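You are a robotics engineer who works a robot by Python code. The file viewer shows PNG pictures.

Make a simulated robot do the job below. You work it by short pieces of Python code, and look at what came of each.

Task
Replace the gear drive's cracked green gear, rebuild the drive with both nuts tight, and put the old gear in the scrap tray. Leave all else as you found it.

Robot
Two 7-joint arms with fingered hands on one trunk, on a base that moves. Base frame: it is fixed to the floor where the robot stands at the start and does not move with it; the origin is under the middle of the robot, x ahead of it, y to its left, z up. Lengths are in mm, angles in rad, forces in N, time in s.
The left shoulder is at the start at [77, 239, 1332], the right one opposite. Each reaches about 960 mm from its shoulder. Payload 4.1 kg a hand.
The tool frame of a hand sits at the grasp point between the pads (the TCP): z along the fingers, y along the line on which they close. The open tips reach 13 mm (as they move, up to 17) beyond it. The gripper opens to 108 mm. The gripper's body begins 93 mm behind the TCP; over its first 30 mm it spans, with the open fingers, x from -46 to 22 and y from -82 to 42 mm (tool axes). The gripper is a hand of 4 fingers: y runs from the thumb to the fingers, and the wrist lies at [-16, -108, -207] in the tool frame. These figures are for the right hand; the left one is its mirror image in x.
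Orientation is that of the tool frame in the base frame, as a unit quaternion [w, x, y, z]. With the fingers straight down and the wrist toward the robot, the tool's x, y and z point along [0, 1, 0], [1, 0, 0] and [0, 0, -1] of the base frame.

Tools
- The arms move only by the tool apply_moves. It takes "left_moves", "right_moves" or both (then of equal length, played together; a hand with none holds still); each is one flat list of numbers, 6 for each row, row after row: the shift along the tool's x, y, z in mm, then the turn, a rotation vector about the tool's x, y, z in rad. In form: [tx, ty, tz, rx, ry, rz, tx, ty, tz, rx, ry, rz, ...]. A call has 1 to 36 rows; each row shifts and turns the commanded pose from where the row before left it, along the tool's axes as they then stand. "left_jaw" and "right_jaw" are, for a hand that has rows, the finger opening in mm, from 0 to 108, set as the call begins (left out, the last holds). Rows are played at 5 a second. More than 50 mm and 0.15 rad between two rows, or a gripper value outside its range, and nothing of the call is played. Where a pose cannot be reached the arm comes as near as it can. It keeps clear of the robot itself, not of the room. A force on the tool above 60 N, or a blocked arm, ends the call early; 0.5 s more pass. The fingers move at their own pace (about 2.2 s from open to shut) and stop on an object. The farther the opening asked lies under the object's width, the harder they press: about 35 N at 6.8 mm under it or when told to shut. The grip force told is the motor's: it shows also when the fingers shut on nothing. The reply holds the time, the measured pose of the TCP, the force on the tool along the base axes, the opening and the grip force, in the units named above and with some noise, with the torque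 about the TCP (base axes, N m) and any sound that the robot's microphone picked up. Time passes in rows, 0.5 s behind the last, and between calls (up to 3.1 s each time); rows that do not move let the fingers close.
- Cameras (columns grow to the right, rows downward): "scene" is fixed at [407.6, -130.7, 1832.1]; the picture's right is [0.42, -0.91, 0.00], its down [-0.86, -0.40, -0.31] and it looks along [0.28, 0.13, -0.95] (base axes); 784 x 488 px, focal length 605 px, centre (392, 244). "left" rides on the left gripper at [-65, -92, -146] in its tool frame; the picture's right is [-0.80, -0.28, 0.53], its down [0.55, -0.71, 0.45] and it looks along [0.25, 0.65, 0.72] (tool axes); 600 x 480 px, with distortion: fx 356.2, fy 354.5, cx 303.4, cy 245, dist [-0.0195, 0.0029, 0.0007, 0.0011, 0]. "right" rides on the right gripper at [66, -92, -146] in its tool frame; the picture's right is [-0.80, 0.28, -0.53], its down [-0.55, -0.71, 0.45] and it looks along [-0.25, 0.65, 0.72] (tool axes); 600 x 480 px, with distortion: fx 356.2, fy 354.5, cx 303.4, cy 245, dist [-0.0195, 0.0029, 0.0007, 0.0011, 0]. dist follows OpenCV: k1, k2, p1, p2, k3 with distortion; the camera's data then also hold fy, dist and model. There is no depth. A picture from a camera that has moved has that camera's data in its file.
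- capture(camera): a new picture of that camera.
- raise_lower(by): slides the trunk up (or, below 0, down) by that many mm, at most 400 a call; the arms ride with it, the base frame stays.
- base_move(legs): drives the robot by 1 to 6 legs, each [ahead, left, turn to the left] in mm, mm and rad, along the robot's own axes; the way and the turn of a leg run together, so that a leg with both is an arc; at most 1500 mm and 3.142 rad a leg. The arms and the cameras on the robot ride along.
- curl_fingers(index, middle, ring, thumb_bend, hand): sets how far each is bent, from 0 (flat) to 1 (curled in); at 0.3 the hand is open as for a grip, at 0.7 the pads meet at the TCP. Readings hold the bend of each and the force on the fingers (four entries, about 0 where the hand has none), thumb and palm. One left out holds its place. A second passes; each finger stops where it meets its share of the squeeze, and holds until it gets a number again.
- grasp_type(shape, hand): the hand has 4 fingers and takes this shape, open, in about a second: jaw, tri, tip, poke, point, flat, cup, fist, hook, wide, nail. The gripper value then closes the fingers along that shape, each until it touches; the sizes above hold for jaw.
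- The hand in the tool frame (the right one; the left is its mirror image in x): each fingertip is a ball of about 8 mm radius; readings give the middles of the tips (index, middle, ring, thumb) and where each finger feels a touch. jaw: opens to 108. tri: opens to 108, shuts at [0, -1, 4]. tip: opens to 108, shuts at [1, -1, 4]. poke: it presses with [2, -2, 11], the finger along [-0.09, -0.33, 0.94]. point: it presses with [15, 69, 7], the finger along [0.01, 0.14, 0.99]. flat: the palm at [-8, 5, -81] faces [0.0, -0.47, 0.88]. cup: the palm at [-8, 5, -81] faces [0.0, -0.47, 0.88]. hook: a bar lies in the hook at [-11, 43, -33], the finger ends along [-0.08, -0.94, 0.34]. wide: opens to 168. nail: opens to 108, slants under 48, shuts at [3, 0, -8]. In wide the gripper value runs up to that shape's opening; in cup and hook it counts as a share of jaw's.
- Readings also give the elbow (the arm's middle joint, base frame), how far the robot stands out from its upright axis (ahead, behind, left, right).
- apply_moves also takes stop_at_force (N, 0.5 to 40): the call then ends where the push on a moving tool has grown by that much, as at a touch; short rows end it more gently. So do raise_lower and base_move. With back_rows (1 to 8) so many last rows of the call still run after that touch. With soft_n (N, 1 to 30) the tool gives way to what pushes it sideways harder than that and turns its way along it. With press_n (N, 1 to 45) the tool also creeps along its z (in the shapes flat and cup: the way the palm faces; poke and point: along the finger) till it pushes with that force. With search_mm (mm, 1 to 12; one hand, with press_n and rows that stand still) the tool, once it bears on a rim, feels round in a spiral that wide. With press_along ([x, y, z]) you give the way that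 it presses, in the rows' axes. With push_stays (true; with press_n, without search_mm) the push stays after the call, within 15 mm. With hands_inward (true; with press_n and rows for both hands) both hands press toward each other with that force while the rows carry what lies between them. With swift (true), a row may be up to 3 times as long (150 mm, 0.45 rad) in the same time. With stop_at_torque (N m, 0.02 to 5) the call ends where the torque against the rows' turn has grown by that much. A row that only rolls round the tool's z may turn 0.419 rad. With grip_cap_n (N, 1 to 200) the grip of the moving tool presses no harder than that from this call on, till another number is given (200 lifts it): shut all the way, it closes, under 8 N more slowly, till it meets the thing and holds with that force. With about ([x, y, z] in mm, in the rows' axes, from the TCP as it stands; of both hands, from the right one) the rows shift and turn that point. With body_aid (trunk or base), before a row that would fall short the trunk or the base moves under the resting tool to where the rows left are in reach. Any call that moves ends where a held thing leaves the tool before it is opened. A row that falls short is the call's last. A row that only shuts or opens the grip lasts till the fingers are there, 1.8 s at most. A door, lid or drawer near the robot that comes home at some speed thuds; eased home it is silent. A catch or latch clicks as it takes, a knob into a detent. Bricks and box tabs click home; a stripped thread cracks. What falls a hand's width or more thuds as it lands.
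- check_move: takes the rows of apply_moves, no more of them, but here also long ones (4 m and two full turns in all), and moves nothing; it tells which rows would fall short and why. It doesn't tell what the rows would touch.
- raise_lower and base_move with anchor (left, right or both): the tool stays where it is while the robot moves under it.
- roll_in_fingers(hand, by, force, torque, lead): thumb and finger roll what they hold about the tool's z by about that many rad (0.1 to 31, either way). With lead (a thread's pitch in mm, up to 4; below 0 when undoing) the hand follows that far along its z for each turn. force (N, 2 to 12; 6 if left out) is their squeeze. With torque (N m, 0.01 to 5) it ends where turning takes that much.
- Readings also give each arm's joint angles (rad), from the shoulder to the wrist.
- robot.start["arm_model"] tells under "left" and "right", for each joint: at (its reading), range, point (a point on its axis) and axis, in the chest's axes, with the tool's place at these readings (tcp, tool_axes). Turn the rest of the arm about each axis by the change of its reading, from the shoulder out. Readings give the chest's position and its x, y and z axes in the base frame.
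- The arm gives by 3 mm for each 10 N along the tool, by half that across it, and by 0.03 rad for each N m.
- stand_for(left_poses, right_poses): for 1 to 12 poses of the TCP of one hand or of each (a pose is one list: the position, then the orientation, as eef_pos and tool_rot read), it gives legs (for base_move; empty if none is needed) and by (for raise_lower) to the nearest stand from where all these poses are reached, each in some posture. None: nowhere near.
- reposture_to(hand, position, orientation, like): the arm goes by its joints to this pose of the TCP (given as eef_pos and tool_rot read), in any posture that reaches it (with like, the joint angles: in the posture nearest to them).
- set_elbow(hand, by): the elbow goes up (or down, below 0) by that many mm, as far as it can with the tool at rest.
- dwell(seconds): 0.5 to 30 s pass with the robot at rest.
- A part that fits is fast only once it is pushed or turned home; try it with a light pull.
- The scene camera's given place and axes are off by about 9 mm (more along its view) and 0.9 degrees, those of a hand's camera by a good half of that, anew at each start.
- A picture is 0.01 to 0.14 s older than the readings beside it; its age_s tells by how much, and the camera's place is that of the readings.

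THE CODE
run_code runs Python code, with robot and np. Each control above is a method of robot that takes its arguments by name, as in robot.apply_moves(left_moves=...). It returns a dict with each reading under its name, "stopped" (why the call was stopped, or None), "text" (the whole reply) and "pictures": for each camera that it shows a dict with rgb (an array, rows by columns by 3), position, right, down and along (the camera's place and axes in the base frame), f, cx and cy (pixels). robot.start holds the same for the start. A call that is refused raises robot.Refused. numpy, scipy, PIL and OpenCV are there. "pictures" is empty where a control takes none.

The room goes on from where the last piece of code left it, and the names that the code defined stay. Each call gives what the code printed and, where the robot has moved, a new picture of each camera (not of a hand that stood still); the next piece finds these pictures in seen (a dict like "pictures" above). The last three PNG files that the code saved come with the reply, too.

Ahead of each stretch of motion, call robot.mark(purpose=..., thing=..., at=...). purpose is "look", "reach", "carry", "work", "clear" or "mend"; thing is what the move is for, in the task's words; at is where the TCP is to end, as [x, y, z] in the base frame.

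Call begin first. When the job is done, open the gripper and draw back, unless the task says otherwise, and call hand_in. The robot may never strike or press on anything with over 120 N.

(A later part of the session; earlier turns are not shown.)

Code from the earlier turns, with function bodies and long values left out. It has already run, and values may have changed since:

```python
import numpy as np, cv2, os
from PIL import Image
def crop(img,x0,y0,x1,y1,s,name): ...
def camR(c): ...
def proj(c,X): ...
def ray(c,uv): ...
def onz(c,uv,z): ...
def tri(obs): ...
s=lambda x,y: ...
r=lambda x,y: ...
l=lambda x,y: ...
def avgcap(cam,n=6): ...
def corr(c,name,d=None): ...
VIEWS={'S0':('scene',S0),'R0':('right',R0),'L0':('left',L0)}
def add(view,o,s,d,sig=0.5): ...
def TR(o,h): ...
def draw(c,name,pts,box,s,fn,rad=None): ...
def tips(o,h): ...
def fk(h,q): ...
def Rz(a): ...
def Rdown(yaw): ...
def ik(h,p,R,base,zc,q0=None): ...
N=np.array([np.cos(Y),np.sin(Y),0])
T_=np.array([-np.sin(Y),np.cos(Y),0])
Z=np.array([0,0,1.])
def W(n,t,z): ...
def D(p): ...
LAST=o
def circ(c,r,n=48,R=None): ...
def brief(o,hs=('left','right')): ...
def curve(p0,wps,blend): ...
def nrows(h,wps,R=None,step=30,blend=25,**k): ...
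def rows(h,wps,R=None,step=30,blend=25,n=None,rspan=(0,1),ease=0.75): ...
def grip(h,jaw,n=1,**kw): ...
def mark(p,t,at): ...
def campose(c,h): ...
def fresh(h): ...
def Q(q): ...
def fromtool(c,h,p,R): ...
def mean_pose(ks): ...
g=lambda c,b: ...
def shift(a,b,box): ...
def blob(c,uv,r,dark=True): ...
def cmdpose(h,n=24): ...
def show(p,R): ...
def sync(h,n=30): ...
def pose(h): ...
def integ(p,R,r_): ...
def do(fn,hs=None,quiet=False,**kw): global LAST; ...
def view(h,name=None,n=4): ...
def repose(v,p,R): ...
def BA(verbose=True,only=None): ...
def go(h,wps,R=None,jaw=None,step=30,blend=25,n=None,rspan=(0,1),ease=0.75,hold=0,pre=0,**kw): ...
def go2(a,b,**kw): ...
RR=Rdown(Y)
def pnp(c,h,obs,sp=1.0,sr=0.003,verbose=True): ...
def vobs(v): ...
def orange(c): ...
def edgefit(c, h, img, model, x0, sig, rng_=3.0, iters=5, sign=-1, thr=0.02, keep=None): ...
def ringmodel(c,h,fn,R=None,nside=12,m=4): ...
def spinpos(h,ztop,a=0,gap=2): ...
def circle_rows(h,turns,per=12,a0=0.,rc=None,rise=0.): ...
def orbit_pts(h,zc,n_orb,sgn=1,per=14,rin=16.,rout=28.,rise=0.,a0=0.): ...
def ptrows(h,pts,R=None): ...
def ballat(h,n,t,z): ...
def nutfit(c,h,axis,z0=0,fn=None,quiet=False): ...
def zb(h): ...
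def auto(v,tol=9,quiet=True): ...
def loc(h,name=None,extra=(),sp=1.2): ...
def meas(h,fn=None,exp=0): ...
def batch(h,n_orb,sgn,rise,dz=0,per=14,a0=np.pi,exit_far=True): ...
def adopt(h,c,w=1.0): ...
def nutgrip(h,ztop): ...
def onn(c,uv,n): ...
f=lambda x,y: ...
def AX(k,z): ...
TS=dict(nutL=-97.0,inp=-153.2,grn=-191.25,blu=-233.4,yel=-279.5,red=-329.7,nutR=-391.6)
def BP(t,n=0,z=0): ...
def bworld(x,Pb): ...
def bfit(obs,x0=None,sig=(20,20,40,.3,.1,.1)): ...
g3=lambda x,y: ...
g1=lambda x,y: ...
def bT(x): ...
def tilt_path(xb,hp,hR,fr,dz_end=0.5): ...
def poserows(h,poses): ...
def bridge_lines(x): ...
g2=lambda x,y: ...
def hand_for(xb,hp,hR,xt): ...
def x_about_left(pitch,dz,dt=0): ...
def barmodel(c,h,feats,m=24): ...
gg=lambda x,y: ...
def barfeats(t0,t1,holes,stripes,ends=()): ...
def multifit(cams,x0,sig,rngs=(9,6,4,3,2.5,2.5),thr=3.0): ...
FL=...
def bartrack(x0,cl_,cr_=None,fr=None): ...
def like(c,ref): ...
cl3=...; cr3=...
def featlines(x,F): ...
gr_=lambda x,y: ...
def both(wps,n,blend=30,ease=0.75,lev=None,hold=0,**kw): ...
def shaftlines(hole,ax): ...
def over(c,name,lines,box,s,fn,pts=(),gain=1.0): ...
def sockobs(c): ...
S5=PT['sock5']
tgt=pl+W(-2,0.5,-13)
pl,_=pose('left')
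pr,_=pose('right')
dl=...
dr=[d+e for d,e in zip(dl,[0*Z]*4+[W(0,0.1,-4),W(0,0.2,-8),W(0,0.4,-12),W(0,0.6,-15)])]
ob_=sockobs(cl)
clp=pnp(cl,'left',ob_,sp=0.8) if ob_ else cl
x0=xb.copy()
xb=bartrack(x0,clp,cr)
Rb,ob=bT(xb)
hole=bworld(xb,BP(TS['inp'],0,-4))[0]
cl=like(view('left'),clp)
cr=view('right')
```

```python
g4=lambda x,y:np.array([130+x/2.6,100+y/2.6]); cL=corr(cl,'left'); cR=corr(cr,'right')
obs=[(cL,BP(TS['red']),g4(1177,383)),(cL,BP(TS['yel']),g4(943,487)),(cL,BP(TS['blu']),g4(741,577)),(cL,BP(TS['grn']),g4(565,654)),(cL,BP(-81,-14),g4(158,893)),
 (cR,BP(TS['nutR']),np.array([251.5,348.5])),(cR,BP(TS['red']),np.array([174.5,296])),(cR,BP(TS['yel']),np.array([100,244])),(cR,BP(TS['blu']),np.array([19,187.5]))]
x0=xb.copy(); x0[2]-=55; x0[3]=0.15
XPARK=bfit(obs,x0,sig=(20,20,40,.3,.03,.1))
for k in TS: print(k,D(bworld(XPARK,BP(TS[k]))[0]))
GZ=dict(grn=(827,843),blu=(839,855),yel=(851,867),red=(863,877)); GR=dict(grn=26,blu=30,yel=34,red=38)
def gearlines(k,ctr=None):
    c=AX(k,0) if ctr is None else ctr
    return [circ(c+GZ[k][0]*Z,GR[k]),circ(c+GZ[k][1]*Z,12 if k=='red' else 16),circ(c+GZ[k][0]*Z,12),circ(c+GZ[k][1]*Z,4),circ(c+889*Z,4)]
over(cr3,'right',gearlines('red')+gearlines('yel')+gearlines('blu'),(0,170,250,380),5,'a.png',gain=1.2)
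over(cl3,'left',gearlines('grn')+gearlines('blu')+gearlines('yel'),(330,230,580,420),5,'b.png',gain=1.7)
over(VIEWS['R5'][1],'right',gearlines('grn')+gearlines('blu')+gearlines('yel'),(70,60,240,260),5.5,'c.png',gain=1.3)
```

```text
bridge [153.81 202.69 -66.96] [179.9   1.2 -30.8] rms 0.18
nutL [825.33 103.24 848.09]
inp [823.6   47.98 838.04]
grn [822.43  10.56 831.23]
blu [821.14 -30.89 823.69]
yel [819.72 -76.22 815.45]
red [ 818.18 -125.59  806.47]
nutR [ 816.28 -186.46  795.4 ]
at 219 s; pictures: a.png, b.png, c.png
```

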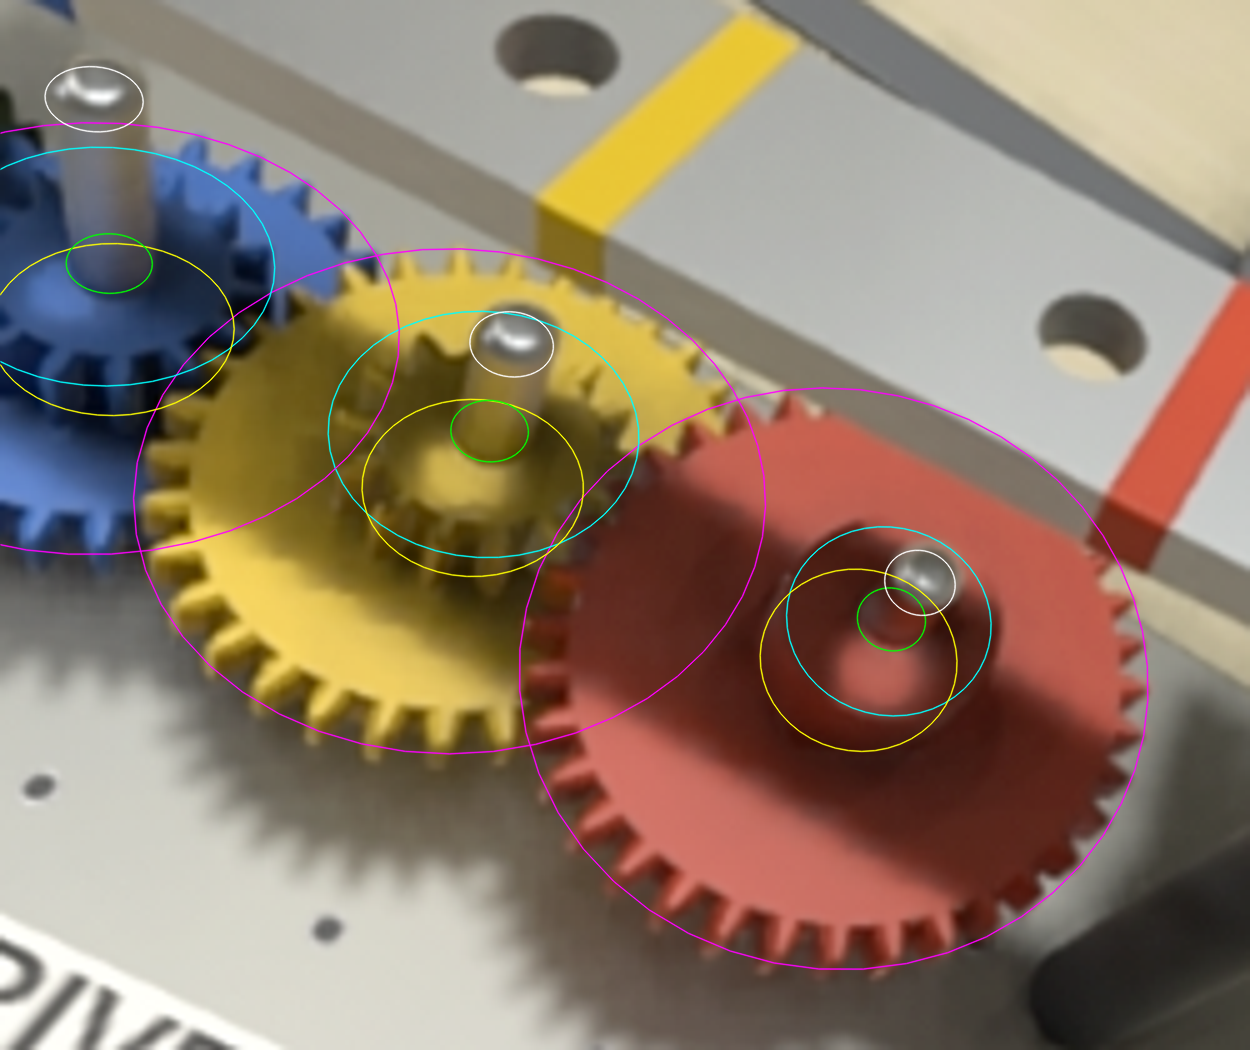

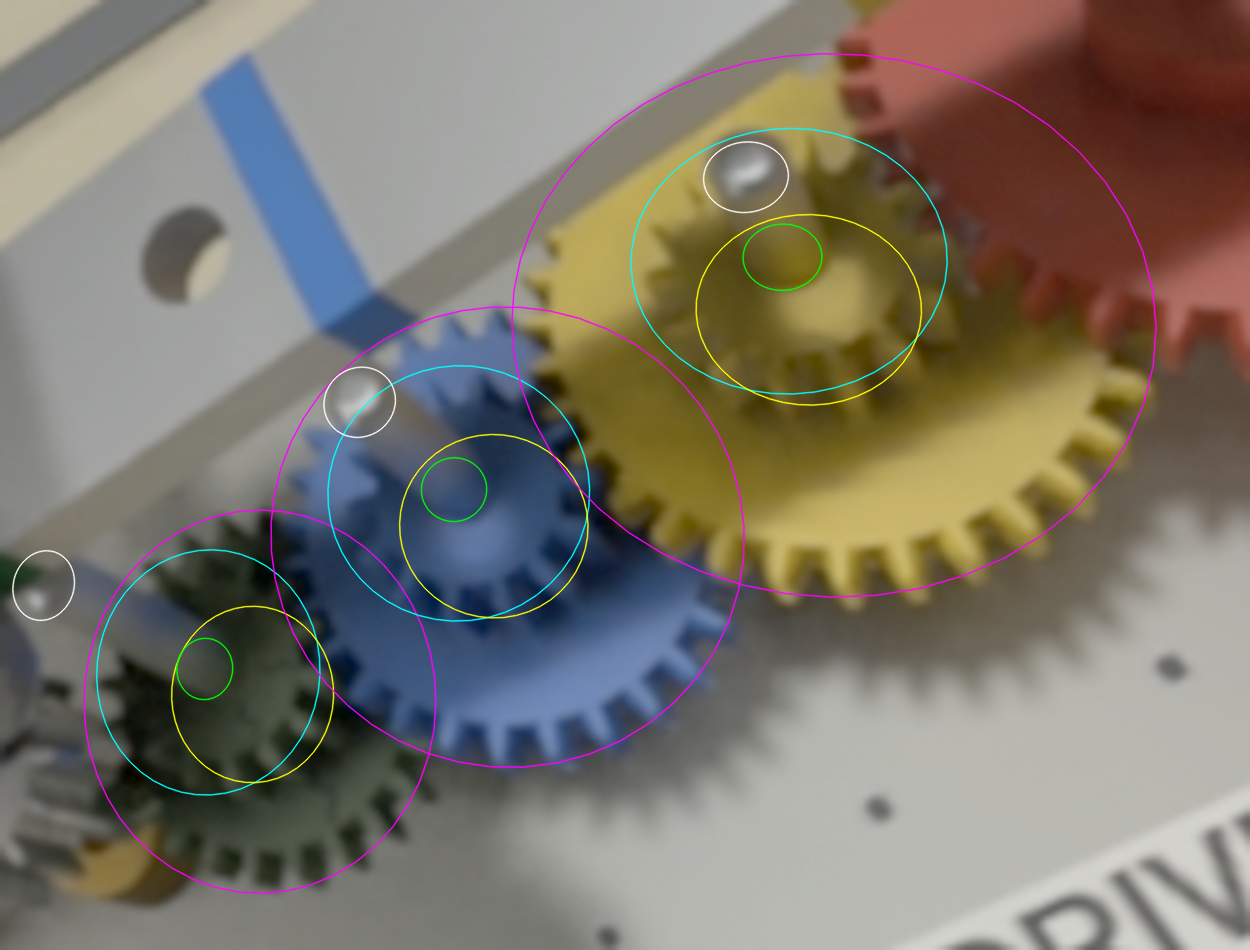

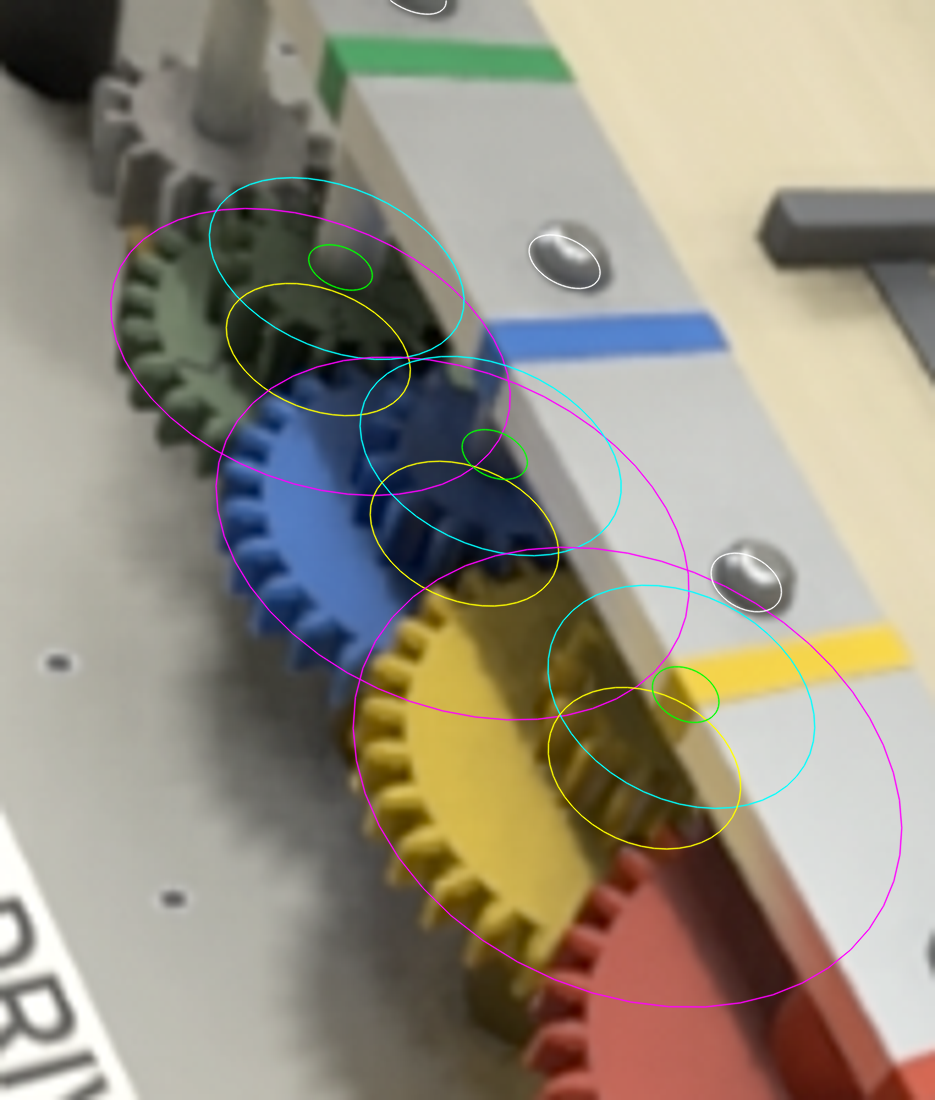

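```python
import inspect
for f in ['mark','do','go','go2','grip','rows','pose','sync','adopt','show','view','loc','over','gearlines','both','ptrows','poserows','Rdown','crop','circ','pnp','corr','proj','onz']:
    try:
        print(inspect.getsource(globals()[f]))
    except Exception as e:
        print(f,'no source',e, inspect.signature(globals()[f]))
c=robot.capture(camera='scene')
print(type(c), c.keys())
```

```text
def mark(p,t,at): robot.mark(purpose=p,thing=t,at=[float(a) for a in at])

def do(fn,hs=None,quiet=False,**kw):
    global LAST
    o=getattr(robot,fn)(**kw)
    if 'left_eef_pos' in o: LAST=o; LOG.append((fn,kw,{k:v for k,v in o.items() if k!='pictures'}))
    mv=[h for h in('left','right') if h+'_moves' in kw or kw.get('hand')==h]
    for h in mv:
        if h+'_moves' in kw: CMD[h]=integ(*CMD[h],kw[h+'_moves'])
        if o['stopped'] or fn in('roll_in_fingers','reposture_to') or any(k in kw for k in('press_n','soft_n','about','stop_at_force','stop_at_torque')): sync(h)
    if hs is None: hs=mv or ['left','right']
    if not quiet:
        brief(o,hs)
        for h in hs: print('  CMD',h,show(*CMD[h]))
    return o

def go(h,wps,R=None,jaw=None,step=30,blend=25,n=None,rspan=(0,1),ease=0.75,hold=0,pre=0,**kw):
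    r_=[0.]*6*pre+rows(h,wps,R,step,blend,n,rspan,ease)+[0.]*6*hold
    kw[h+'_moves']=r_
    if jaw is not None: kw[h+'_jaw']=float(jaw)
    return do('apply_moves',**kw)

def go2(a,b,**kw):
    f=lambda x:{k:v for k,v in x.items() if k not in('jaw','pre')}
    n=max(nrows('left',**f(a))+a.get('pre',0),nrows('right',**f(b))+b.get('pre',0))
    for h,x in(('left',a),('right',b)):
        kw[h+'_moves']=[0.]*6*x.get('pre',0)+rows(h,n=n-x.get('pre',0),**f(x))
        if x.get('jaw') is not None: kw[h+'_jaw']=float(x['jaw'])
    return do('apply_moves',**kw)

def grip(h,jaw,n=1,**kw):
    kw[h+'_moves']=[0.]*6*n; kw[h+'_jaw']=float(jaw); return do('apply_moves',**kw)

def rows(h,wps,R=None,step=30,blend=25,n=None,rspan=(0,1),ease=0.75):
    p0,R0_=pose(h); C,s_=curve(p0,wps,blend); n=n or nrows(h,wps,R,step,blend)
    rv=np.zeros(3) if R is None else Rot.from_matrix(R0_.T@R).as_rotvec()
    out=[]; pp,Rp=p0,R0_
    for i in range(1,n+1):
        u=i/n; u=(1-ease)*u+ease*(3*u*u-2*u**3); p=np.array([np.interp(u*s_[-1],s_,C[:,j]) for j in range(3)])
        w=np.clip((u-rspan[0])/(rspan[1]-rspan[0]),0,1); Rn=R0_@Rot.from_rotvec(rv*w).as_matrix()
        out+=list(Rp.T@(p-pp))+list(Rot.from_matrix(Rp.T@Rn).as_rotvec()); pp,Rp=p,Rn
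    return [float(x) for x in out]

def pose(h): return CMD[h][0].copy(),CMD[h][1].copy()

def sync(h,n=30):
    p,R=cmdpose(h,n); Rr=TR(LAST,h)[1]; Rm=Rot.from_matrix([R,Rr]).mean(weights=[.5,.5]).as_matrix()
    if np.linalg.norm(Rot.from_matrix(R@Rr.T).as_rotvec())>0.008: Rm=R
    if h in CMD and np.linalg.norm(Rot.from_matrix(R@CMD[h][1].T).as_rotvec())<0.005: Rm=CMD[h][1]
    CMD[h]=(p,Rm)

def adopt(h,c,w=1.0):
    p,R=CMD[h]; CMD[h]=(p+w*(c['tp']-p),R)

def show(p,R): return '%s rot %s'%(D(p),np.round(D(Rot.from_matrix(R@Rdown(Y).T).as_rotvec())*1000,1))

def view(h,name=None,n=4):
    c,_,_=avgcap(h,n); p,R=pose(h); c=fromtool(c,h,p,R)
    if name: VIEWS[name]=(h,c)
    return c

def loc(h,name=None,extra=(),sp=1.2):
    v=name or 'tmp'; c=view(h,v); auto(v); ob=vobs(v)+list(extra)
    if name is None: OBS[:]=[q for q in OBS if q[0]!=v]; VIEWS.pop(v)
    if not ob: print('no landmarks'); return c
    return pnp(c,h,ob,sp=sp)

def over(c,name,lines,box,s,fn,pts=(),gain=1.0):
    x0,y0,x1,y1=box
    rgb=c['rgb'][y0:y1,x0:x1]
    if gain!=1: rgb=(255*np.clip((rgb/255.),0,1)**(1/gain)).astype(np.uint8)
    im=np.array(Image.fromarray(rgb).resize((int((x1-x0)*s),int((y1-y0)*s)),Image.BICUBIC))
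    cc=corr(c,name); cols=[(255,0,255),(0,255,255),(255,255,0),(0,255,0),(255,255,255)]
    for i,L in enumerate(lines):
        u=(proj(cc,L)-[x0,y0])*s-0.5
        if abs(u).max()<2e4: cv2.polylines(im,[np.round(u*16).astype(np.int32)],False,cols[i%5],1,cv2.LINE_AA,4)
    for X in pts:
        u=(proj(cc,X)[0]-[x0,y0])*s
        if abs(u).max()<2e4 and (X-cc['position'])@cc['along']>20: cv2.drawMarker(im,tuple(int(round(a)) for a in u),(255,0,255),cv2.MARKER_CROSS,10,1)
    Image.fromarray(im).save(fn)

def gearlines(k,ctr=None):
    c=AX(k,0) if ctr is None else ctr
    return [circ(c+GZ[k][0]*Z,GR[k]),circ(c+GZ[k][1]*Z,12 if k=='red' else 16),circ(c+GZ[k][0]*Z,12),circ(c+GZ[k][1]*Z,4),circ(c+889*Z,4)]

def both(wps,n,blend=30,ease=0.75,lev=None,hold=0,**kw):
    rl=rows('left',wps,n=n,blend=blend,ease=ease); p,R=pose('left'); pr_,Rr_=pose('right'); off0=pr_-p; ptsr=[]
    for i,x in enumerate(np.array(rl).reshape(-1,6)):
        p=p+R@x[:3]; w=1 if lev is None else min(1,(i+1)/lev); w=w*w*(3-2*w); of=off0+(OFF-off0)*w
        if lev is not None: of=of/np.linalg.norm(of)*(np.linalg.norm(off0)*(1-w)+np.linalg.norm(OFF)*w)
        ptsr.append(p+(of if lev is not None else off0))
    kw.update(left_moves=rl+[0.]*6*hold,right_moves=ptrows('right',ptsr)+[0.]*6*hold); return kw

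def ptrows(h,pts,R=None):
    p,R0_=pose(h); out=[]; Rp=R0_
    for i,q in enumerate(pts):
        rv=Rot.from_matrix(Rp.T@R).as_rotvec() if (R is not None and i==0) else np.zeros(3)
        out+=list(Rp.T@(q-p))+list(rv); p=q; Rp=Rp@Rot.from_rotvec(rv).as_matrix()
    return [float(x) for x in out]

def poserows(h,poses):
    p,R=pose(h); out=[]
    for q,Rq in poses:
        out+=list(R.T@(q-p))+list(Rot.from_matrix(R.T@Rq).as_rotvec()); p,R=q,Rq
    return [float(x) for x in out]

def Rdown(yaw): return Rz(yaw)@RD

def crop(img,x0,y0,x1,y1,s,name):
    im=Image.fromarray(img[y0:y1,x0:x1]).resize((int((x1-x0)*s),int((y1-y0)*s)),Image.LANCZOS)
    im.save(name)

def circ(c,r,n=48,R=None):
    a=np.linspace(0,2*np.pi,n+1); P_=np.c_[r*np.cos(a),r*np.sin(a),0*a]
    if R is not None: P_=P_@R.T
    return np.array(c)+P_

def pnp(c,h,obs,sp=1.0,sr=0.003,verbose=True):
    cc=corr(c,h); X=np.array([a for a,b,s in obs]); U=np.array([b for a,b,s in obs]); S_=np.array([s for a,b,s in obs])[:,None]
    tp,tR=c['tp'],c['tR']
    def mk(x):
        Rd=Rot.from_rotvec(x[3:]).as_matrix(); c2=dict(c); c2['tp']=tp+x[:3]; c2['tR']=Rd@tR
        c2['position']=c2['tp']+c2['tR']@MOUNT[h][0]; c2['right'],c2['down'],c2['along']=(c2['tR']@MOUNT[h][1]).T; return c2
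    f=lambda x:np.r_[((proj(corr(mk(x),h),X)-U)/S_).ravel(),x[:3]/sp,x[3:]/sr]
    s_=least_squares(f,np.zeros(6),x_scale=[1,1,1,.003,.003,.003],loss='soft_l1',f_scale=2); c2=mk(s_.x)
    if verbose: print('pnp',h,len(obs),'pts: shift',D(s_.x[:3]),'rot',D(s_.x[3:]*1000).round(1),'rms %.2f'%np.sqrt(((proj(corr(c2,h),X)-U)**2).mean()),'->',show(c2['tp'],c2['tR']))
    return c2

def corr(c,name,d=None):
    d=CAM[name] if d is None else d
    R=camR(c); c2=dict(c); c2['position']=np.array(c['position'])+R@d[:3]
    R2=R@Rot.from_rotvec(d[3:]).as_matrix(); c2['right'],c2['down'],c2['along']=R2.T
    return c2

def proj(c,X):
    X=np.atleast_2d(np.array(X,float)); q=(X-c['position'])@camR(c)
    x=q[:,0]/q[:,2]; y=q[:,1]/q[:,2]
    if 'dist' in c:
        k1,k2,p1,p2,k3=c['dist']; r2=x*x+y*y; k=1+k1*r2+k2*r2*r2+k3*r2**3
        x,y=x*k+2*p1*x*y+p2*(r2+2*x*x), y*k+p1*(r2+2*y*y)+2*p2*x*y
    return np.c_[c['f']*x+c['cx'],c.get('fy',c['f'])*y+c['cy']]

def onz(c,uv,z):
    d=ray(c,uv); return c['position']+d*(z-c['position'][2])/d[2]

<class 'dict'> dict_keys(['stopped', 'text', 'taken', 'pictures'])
at 219 s; pictures: none, as the robot has not moved
```

```python
cs=robot.capture(camera='scene')['pictures']['scene']
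Image.fromarray(cs['rgb']).resize((1568,976),Image.LANCZOS).save('s.png')
cl=view('left'); cr=view('right')
Image.fromarray(np.hstack([cl['rgb'],cr['rgb']])).save('lr.png')
crop(cs['rgb'],300,150,640,420,4,'sc.png')
print(GZ,GR)
print({k:LAST[k] for k in LAST if k.startswith('right') })
```

```text
{'grn': (827, 843), 'blu': (839, 855), 'yel': (851, 867), 'red': (863, 877)} {'grn': 26, 'blu': 30, 'yel': 34, 'red': 38}
{'right_eef_pos': [839.2, 25.7, 861.7], 'right_tool_rot': [0.0, 0.618, 0.786, 0.0], 'right_wrist_force': [0.3, -0.3, -0.3], 'right_mean force': [-0.14, 0.5, 0.09], 'right_torque': [0.0, 0.03, 0.0], 'right_width': 55.7, 'right_grip_force': 0.1, 'right_shape': 'tri', 'right_bend': [0.49, 0.49, 0.95, 0.49], 'right_finger forces': [0.1, 0.0, 0.0, 0.0, 0.0, 0.1], 'right_fingertips': [[9.1, 34.7, 3.6], [-8.6, 36.1, 4.0], [-27.3, -7.0, -60.2], [-3.4, -35.9, 3.2]], 'right_joint angles': [0.41, 0.215, -0.745, 1.674, -0.066, -1.393, 0.913], 'right_elbow': [540.6, -285.6, 993.8], "right joints allow a turn about the tool's z of": [0.524, -4.014]}
at 219 s; pictures: s.png, lr.png, sc.png
```

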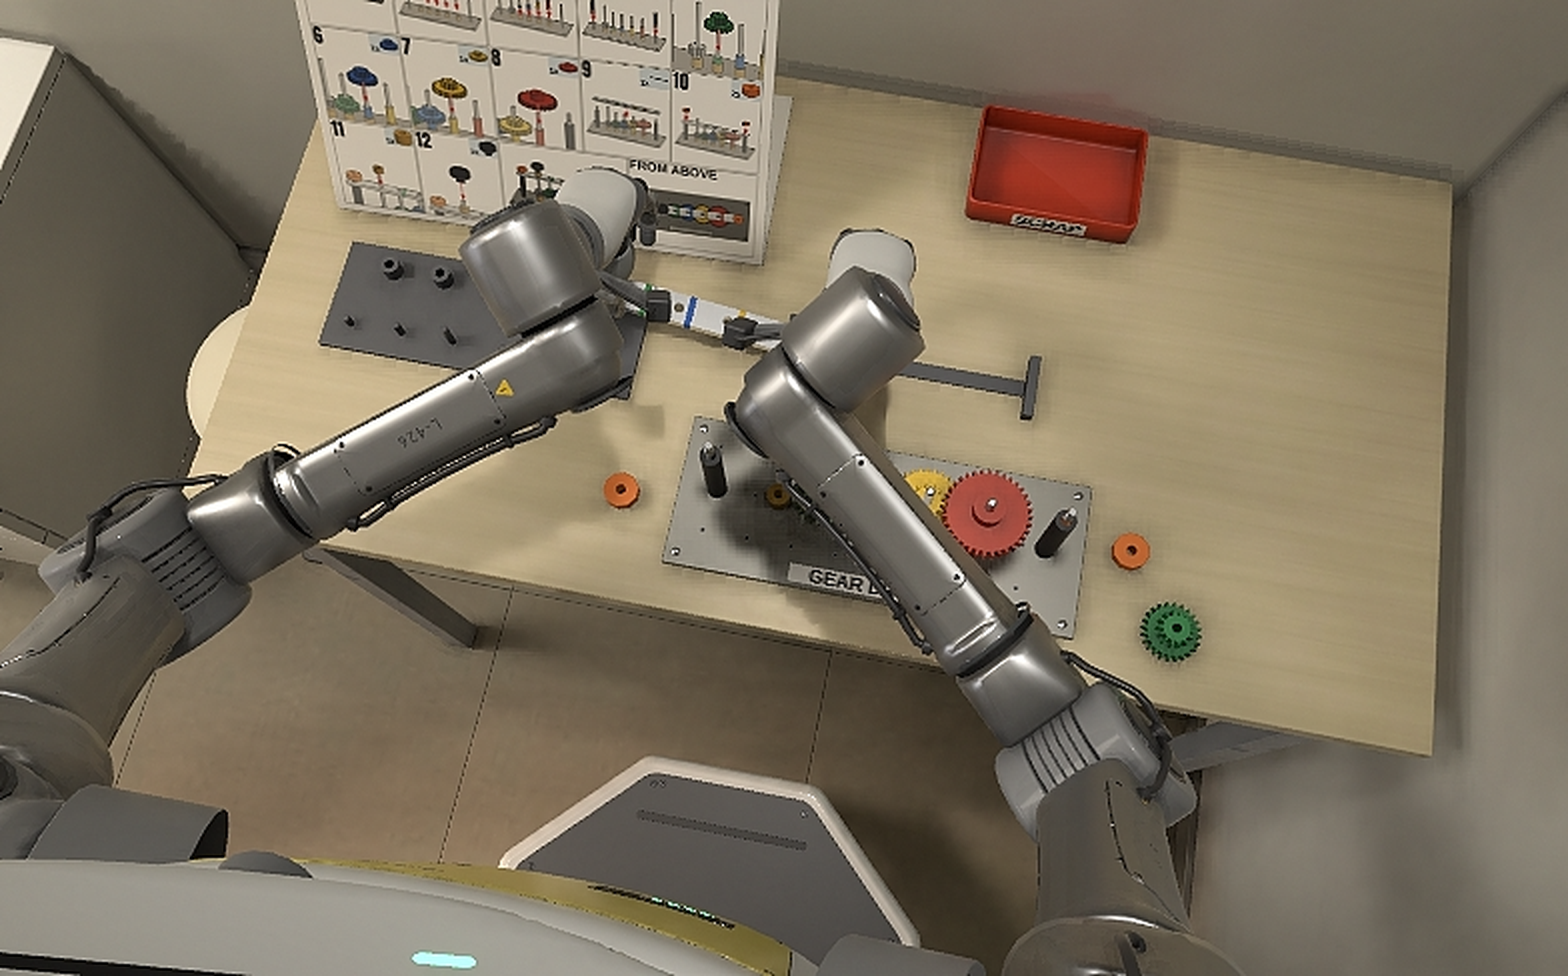

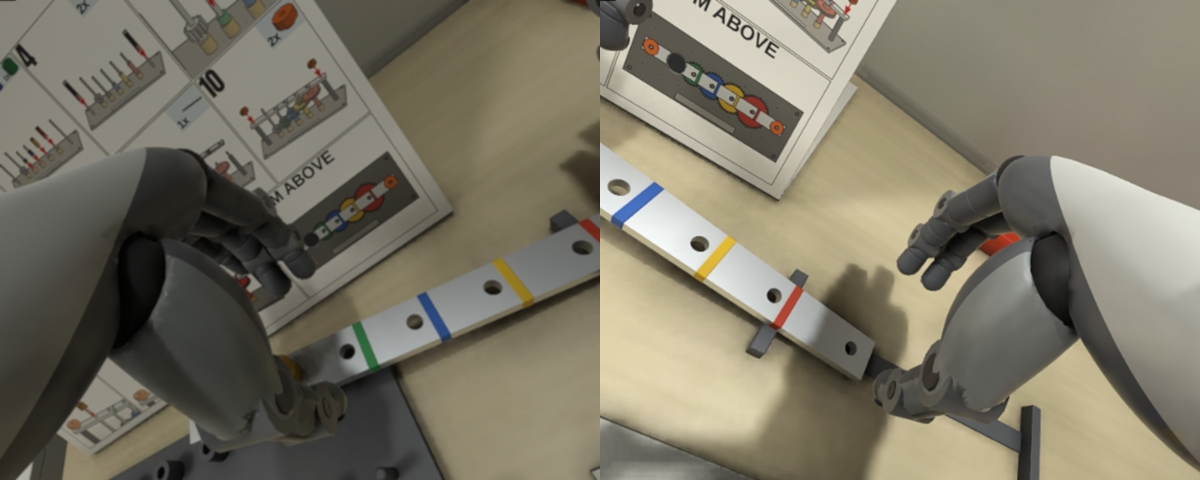

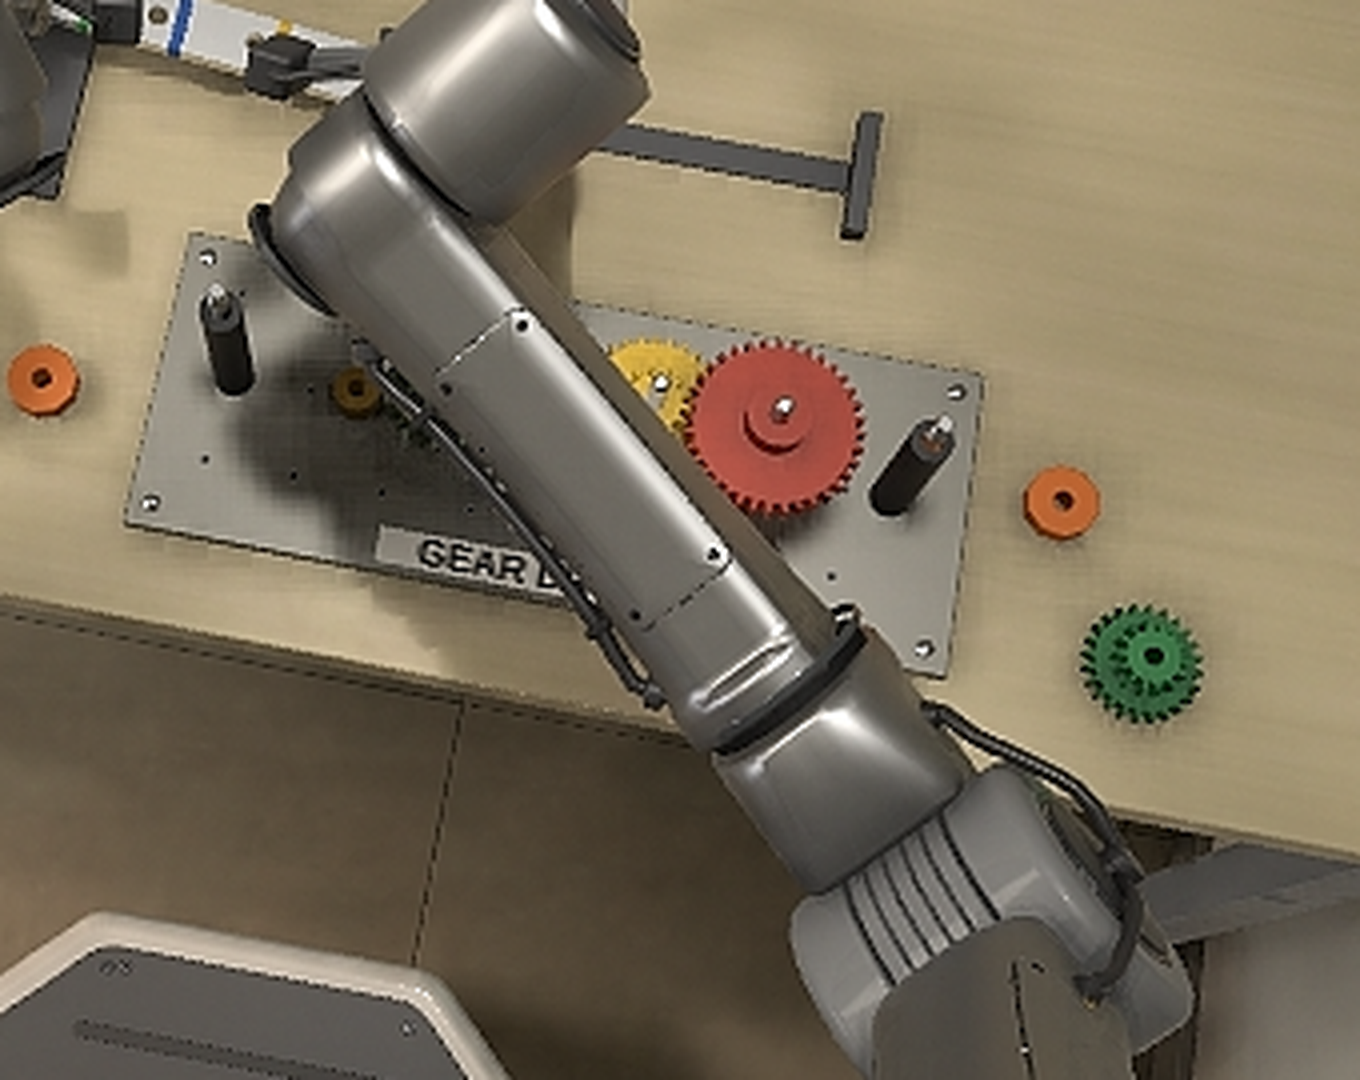

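```python
GOFF=np.array([-0.6,0.7])
def GP(k,z): return W(667+GOFF[0],TS[k]+GOFF[1],z)
tgt=GP('red',877.5)
mark('reach','red gear',tgt)
do('grasp_type',shape='jaw',hand='right')
o=go('right',[W(785,-220,918),GP('red',928),tgt],R=RR,jaw=48,step=32,blend=25)
c=loc('right','g_red0')
over(c,'right',gearlines('red')+gearlines('yel'),(100,180,480,480),3,'a.png',gain=1.3)
Image.fromarray(c['rgb']).resize((1200,960),Image.LANCZOS).save('b.png')
print(D(LAST['right_elbow']),LAST['right_fingertips'])
```

```text
t 220.2 stopped: None
  right ntz [ 818.17 -188.45  861.6 ] rot(n,t,z) [  0   0 -19] F(n,t,z) [ 0.44  0.5  -1.3 ] Tq [0.01 0.02 0.03] w 105.9 g 0.1
    ff [0.0, 0.0, 0.1, 0.0, 0.0, 0.0] tips [[8.4, 61.2, 4.2], [-9.5, 61.2, 5.3], [-28.5, 55.1, 1.4], [-6.6, -61.4, 1.6]] q [0.41, 0.215, -0.745, 1.674, -0.066, -1.393, 0.913]
  CMD right [ 818.04 -188.69  861.52] rot [  0.  -0. -25.]
t 223.8 stopped: None
  right ntz [ 665.99 -329.61  878.4 ] rot(n,t,z) [-4 -1 -4] F(n,t,z) [0.37 0.21 0.5 ] Tq [-0.02 -0.   -0.01] w 47.6 g 0.0
    ff [0.0, 0.0, 0.1, 0.0, 0.0, 0.1] tips [[9.7, 31.8, 4.1], [-8.8, 31.8, 3.2], [-28.1, 33.6, -0.5], [-2.9, -32.3, 3.4]] q [-0.007, 0.506, -0.651, 2.224, -0.072, -1.428, 0.813]
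  > right joints allow a turn about the tool's z of: [1.396, -5.411]
  CMD right [ 666.4 -329.   877.5] rot [-0.  0.  0.]
pnp right 5 pts: shift [-0.87 -0.67  0.58] rot [-0.4  0.6 -0.3] rms 0.12 -> [ 665.53 -329.67  878.08] rot [-2.2 -0.6 -2.4]
[ 293.78 -532.98  991.1 ] [[9.7, 31.8, 4.1], [-8.8, 31.8, 3.2], [-28.1, 33.6, -0.5], [-2.9, -32.3, 3.4]]
at 224 s; pictures: scene, right, a.png, b.png
```

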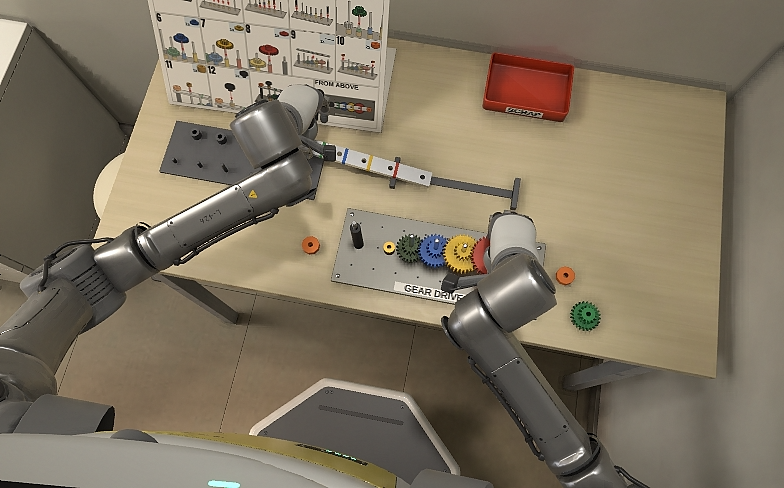

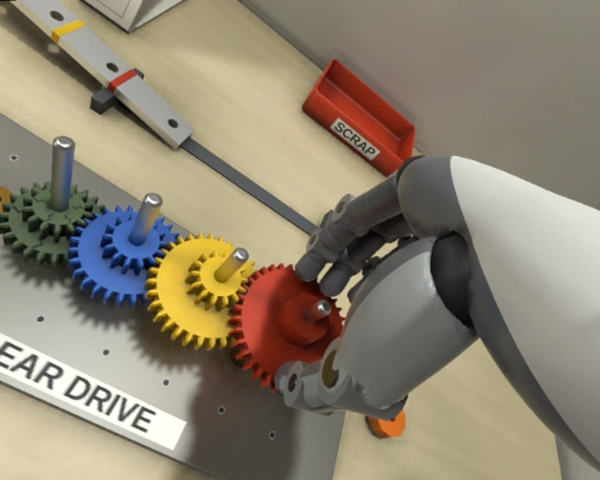

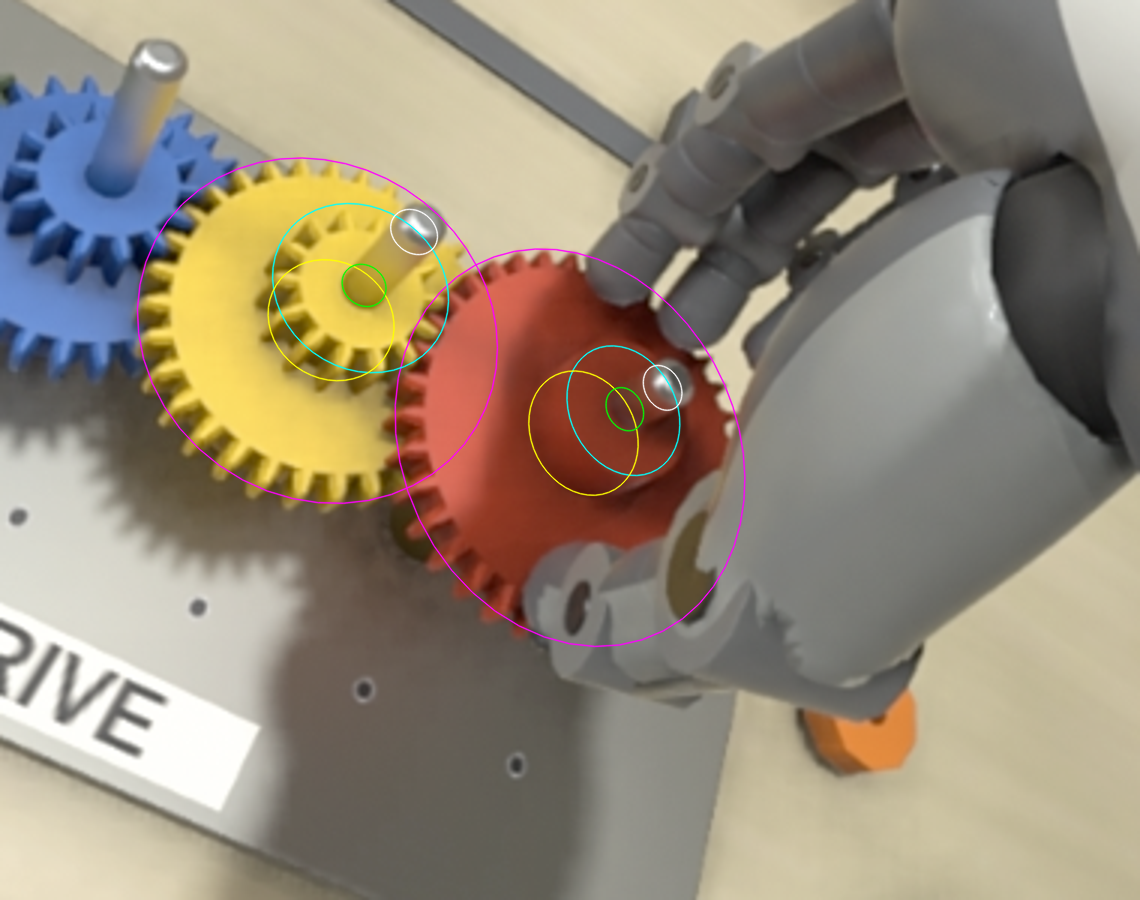

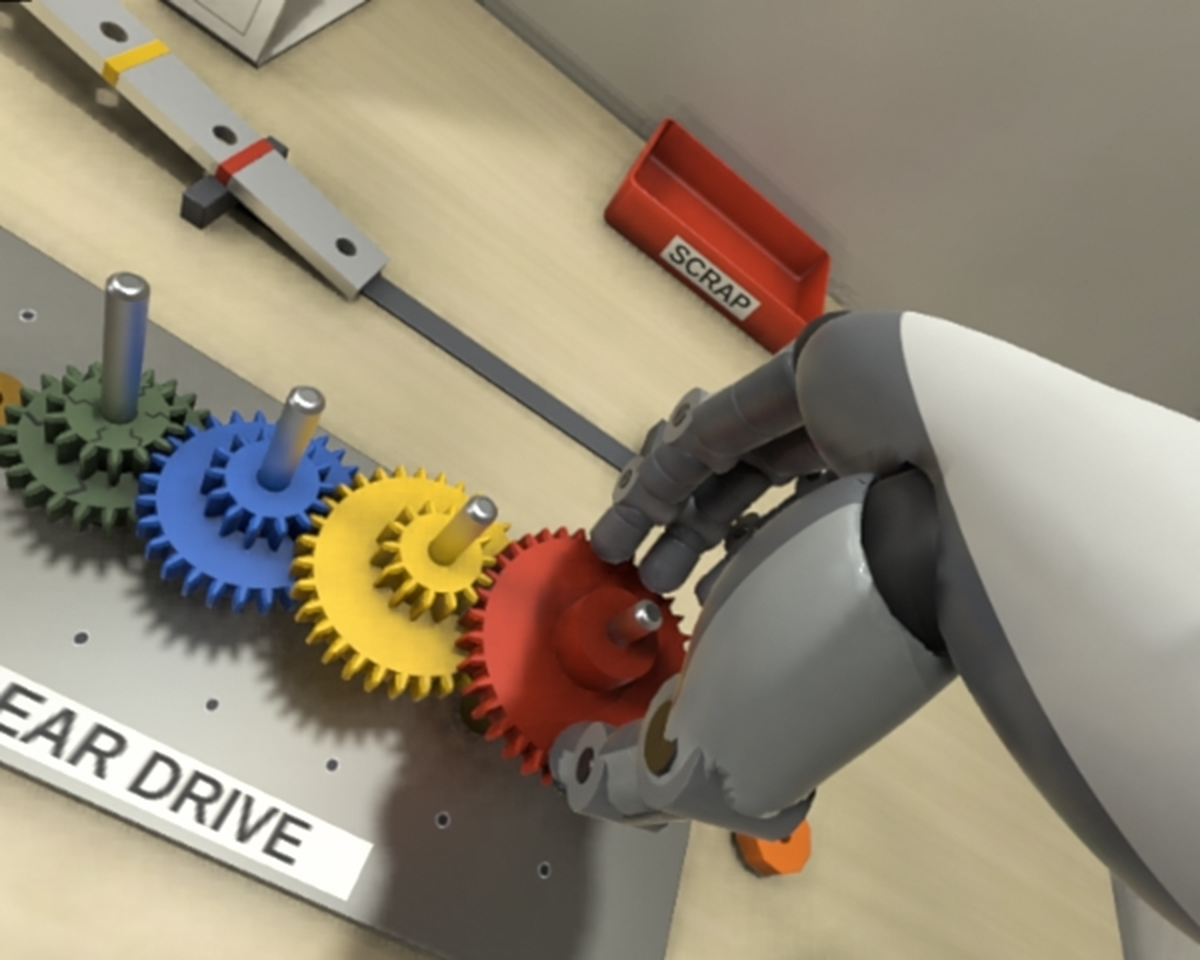

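```python
from scipy.ndimage import map_coordinates
GV={'red0':c}
def rect(c,h,ctr,half=45,s=6,R=None):
    cc=corr(c,h); g=np.arange(-half*s,half*s)/s+0.5/s
    A,B=np.meshgrid(g,g)  # columns -> -t , rows -> -n
    ex,ey=(-T_,-N) if R is None else (R@-T_,R@-N)
    X=ctr+A.reshape(-1,1)*ex+B.reshape(-1,1)*ey
    u=(proj(cc,X)-0.5).astype(np.float32).reshape(A.shape+(2,))
    return cv2.remap(c['rgb'],u[...,0],u[...,1],cv2.INTER_CUBIC)
def rdraw(im,rs,s=6):
    im=im.copy(); m=im.shape[0]/2-0.5
    for r in rs: cv2.circle(im,(int(m*16),int(m*16)),int(r*s*16),(255,0,255),1,cv2.LINE_AA,4)
    return im
ims=[]
for k in['grn','blu','yel','red']:
    ims.append(np.vstack([rdraw(rect(c,'right',AX(k,GZ[k][0]),42,5),[GR[k]],5),rdraw(rect(c,'right',AX(k,GZ[k][1]),42,5),[16,4],5)]))
Image.fromarray(np.hstack(ims)).save('a.png')
```

```text
at 224 s; pictures: a.png
```

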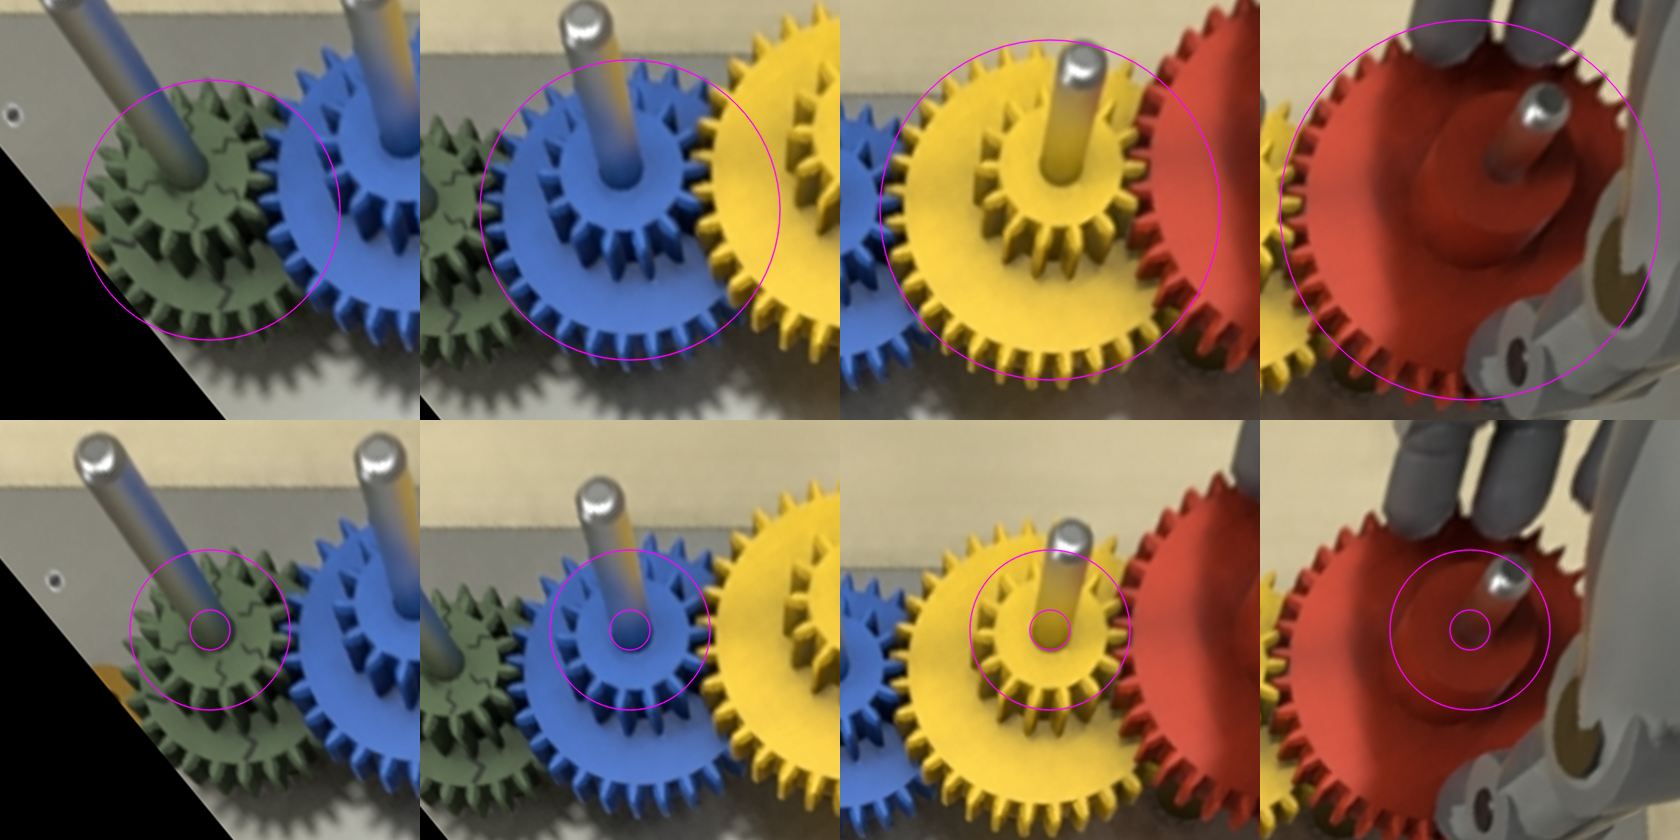

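```python
adopt('right',c,0.7)
tgt=GP('red',876.3)
mark('reach','red gear',tgt)
o=go('right',[tgt],R=RR,jaw=14,n=2,hold=3,grip_cap_n=8)
c=loc('right','g_red1'); GV['red1']=c
over(c,'right',gearlines('red')+gearlines('yel'),(100,180,480,480),3,'a.png',gain=1.3)
```

```text
t 226.1 stopped: None
  right ntz [ 667.2  -327.75  878.1 ] rot(n,t,z) [-4 -1 -4] F(n,t,z) [-0.22 -0.46 -1.1 ] Tq [-0.   -0.01 -0.01] w 20.5 g 8.3
    ff [4.3, 2.0, 0.1, 0.1, 6.6, 0.0] tips [[9.7, 16.7, 4.5], [-9.5, 16.9, 4.1], [-27.0, 11.3, 0.2], [-1.5, -17.2, 1.9]] q [-0.005, 0.504, -0.651, 2.22, -0.072, -1.424, 0.813]
  > left_mean force: [-0.05, -0.03, -0.28]
  > right_mean force: [-0.19, -0.24, 0.14]
  > right_touch: [[7.8, 11.2, 4.3], [-8.4, 11.2, 4.2], -, [0.0, -12.4, 3.4]]
  > right joints allow a turn about the tool's z of: [1.396, -5.411]
  CMD right [ 666.4 -329.   876.3] rot [ 0. -0.  0.]
pnp right 5 pts: shift [0.43 0.08 0.68] rot [ 0.2 -0.1  0.2] rms 0.14 -> [ 666.83 -328.92  876.98] rot [-1.  -1.2 -2.2]
at 226 s; pictures: scene, right, a.png
```

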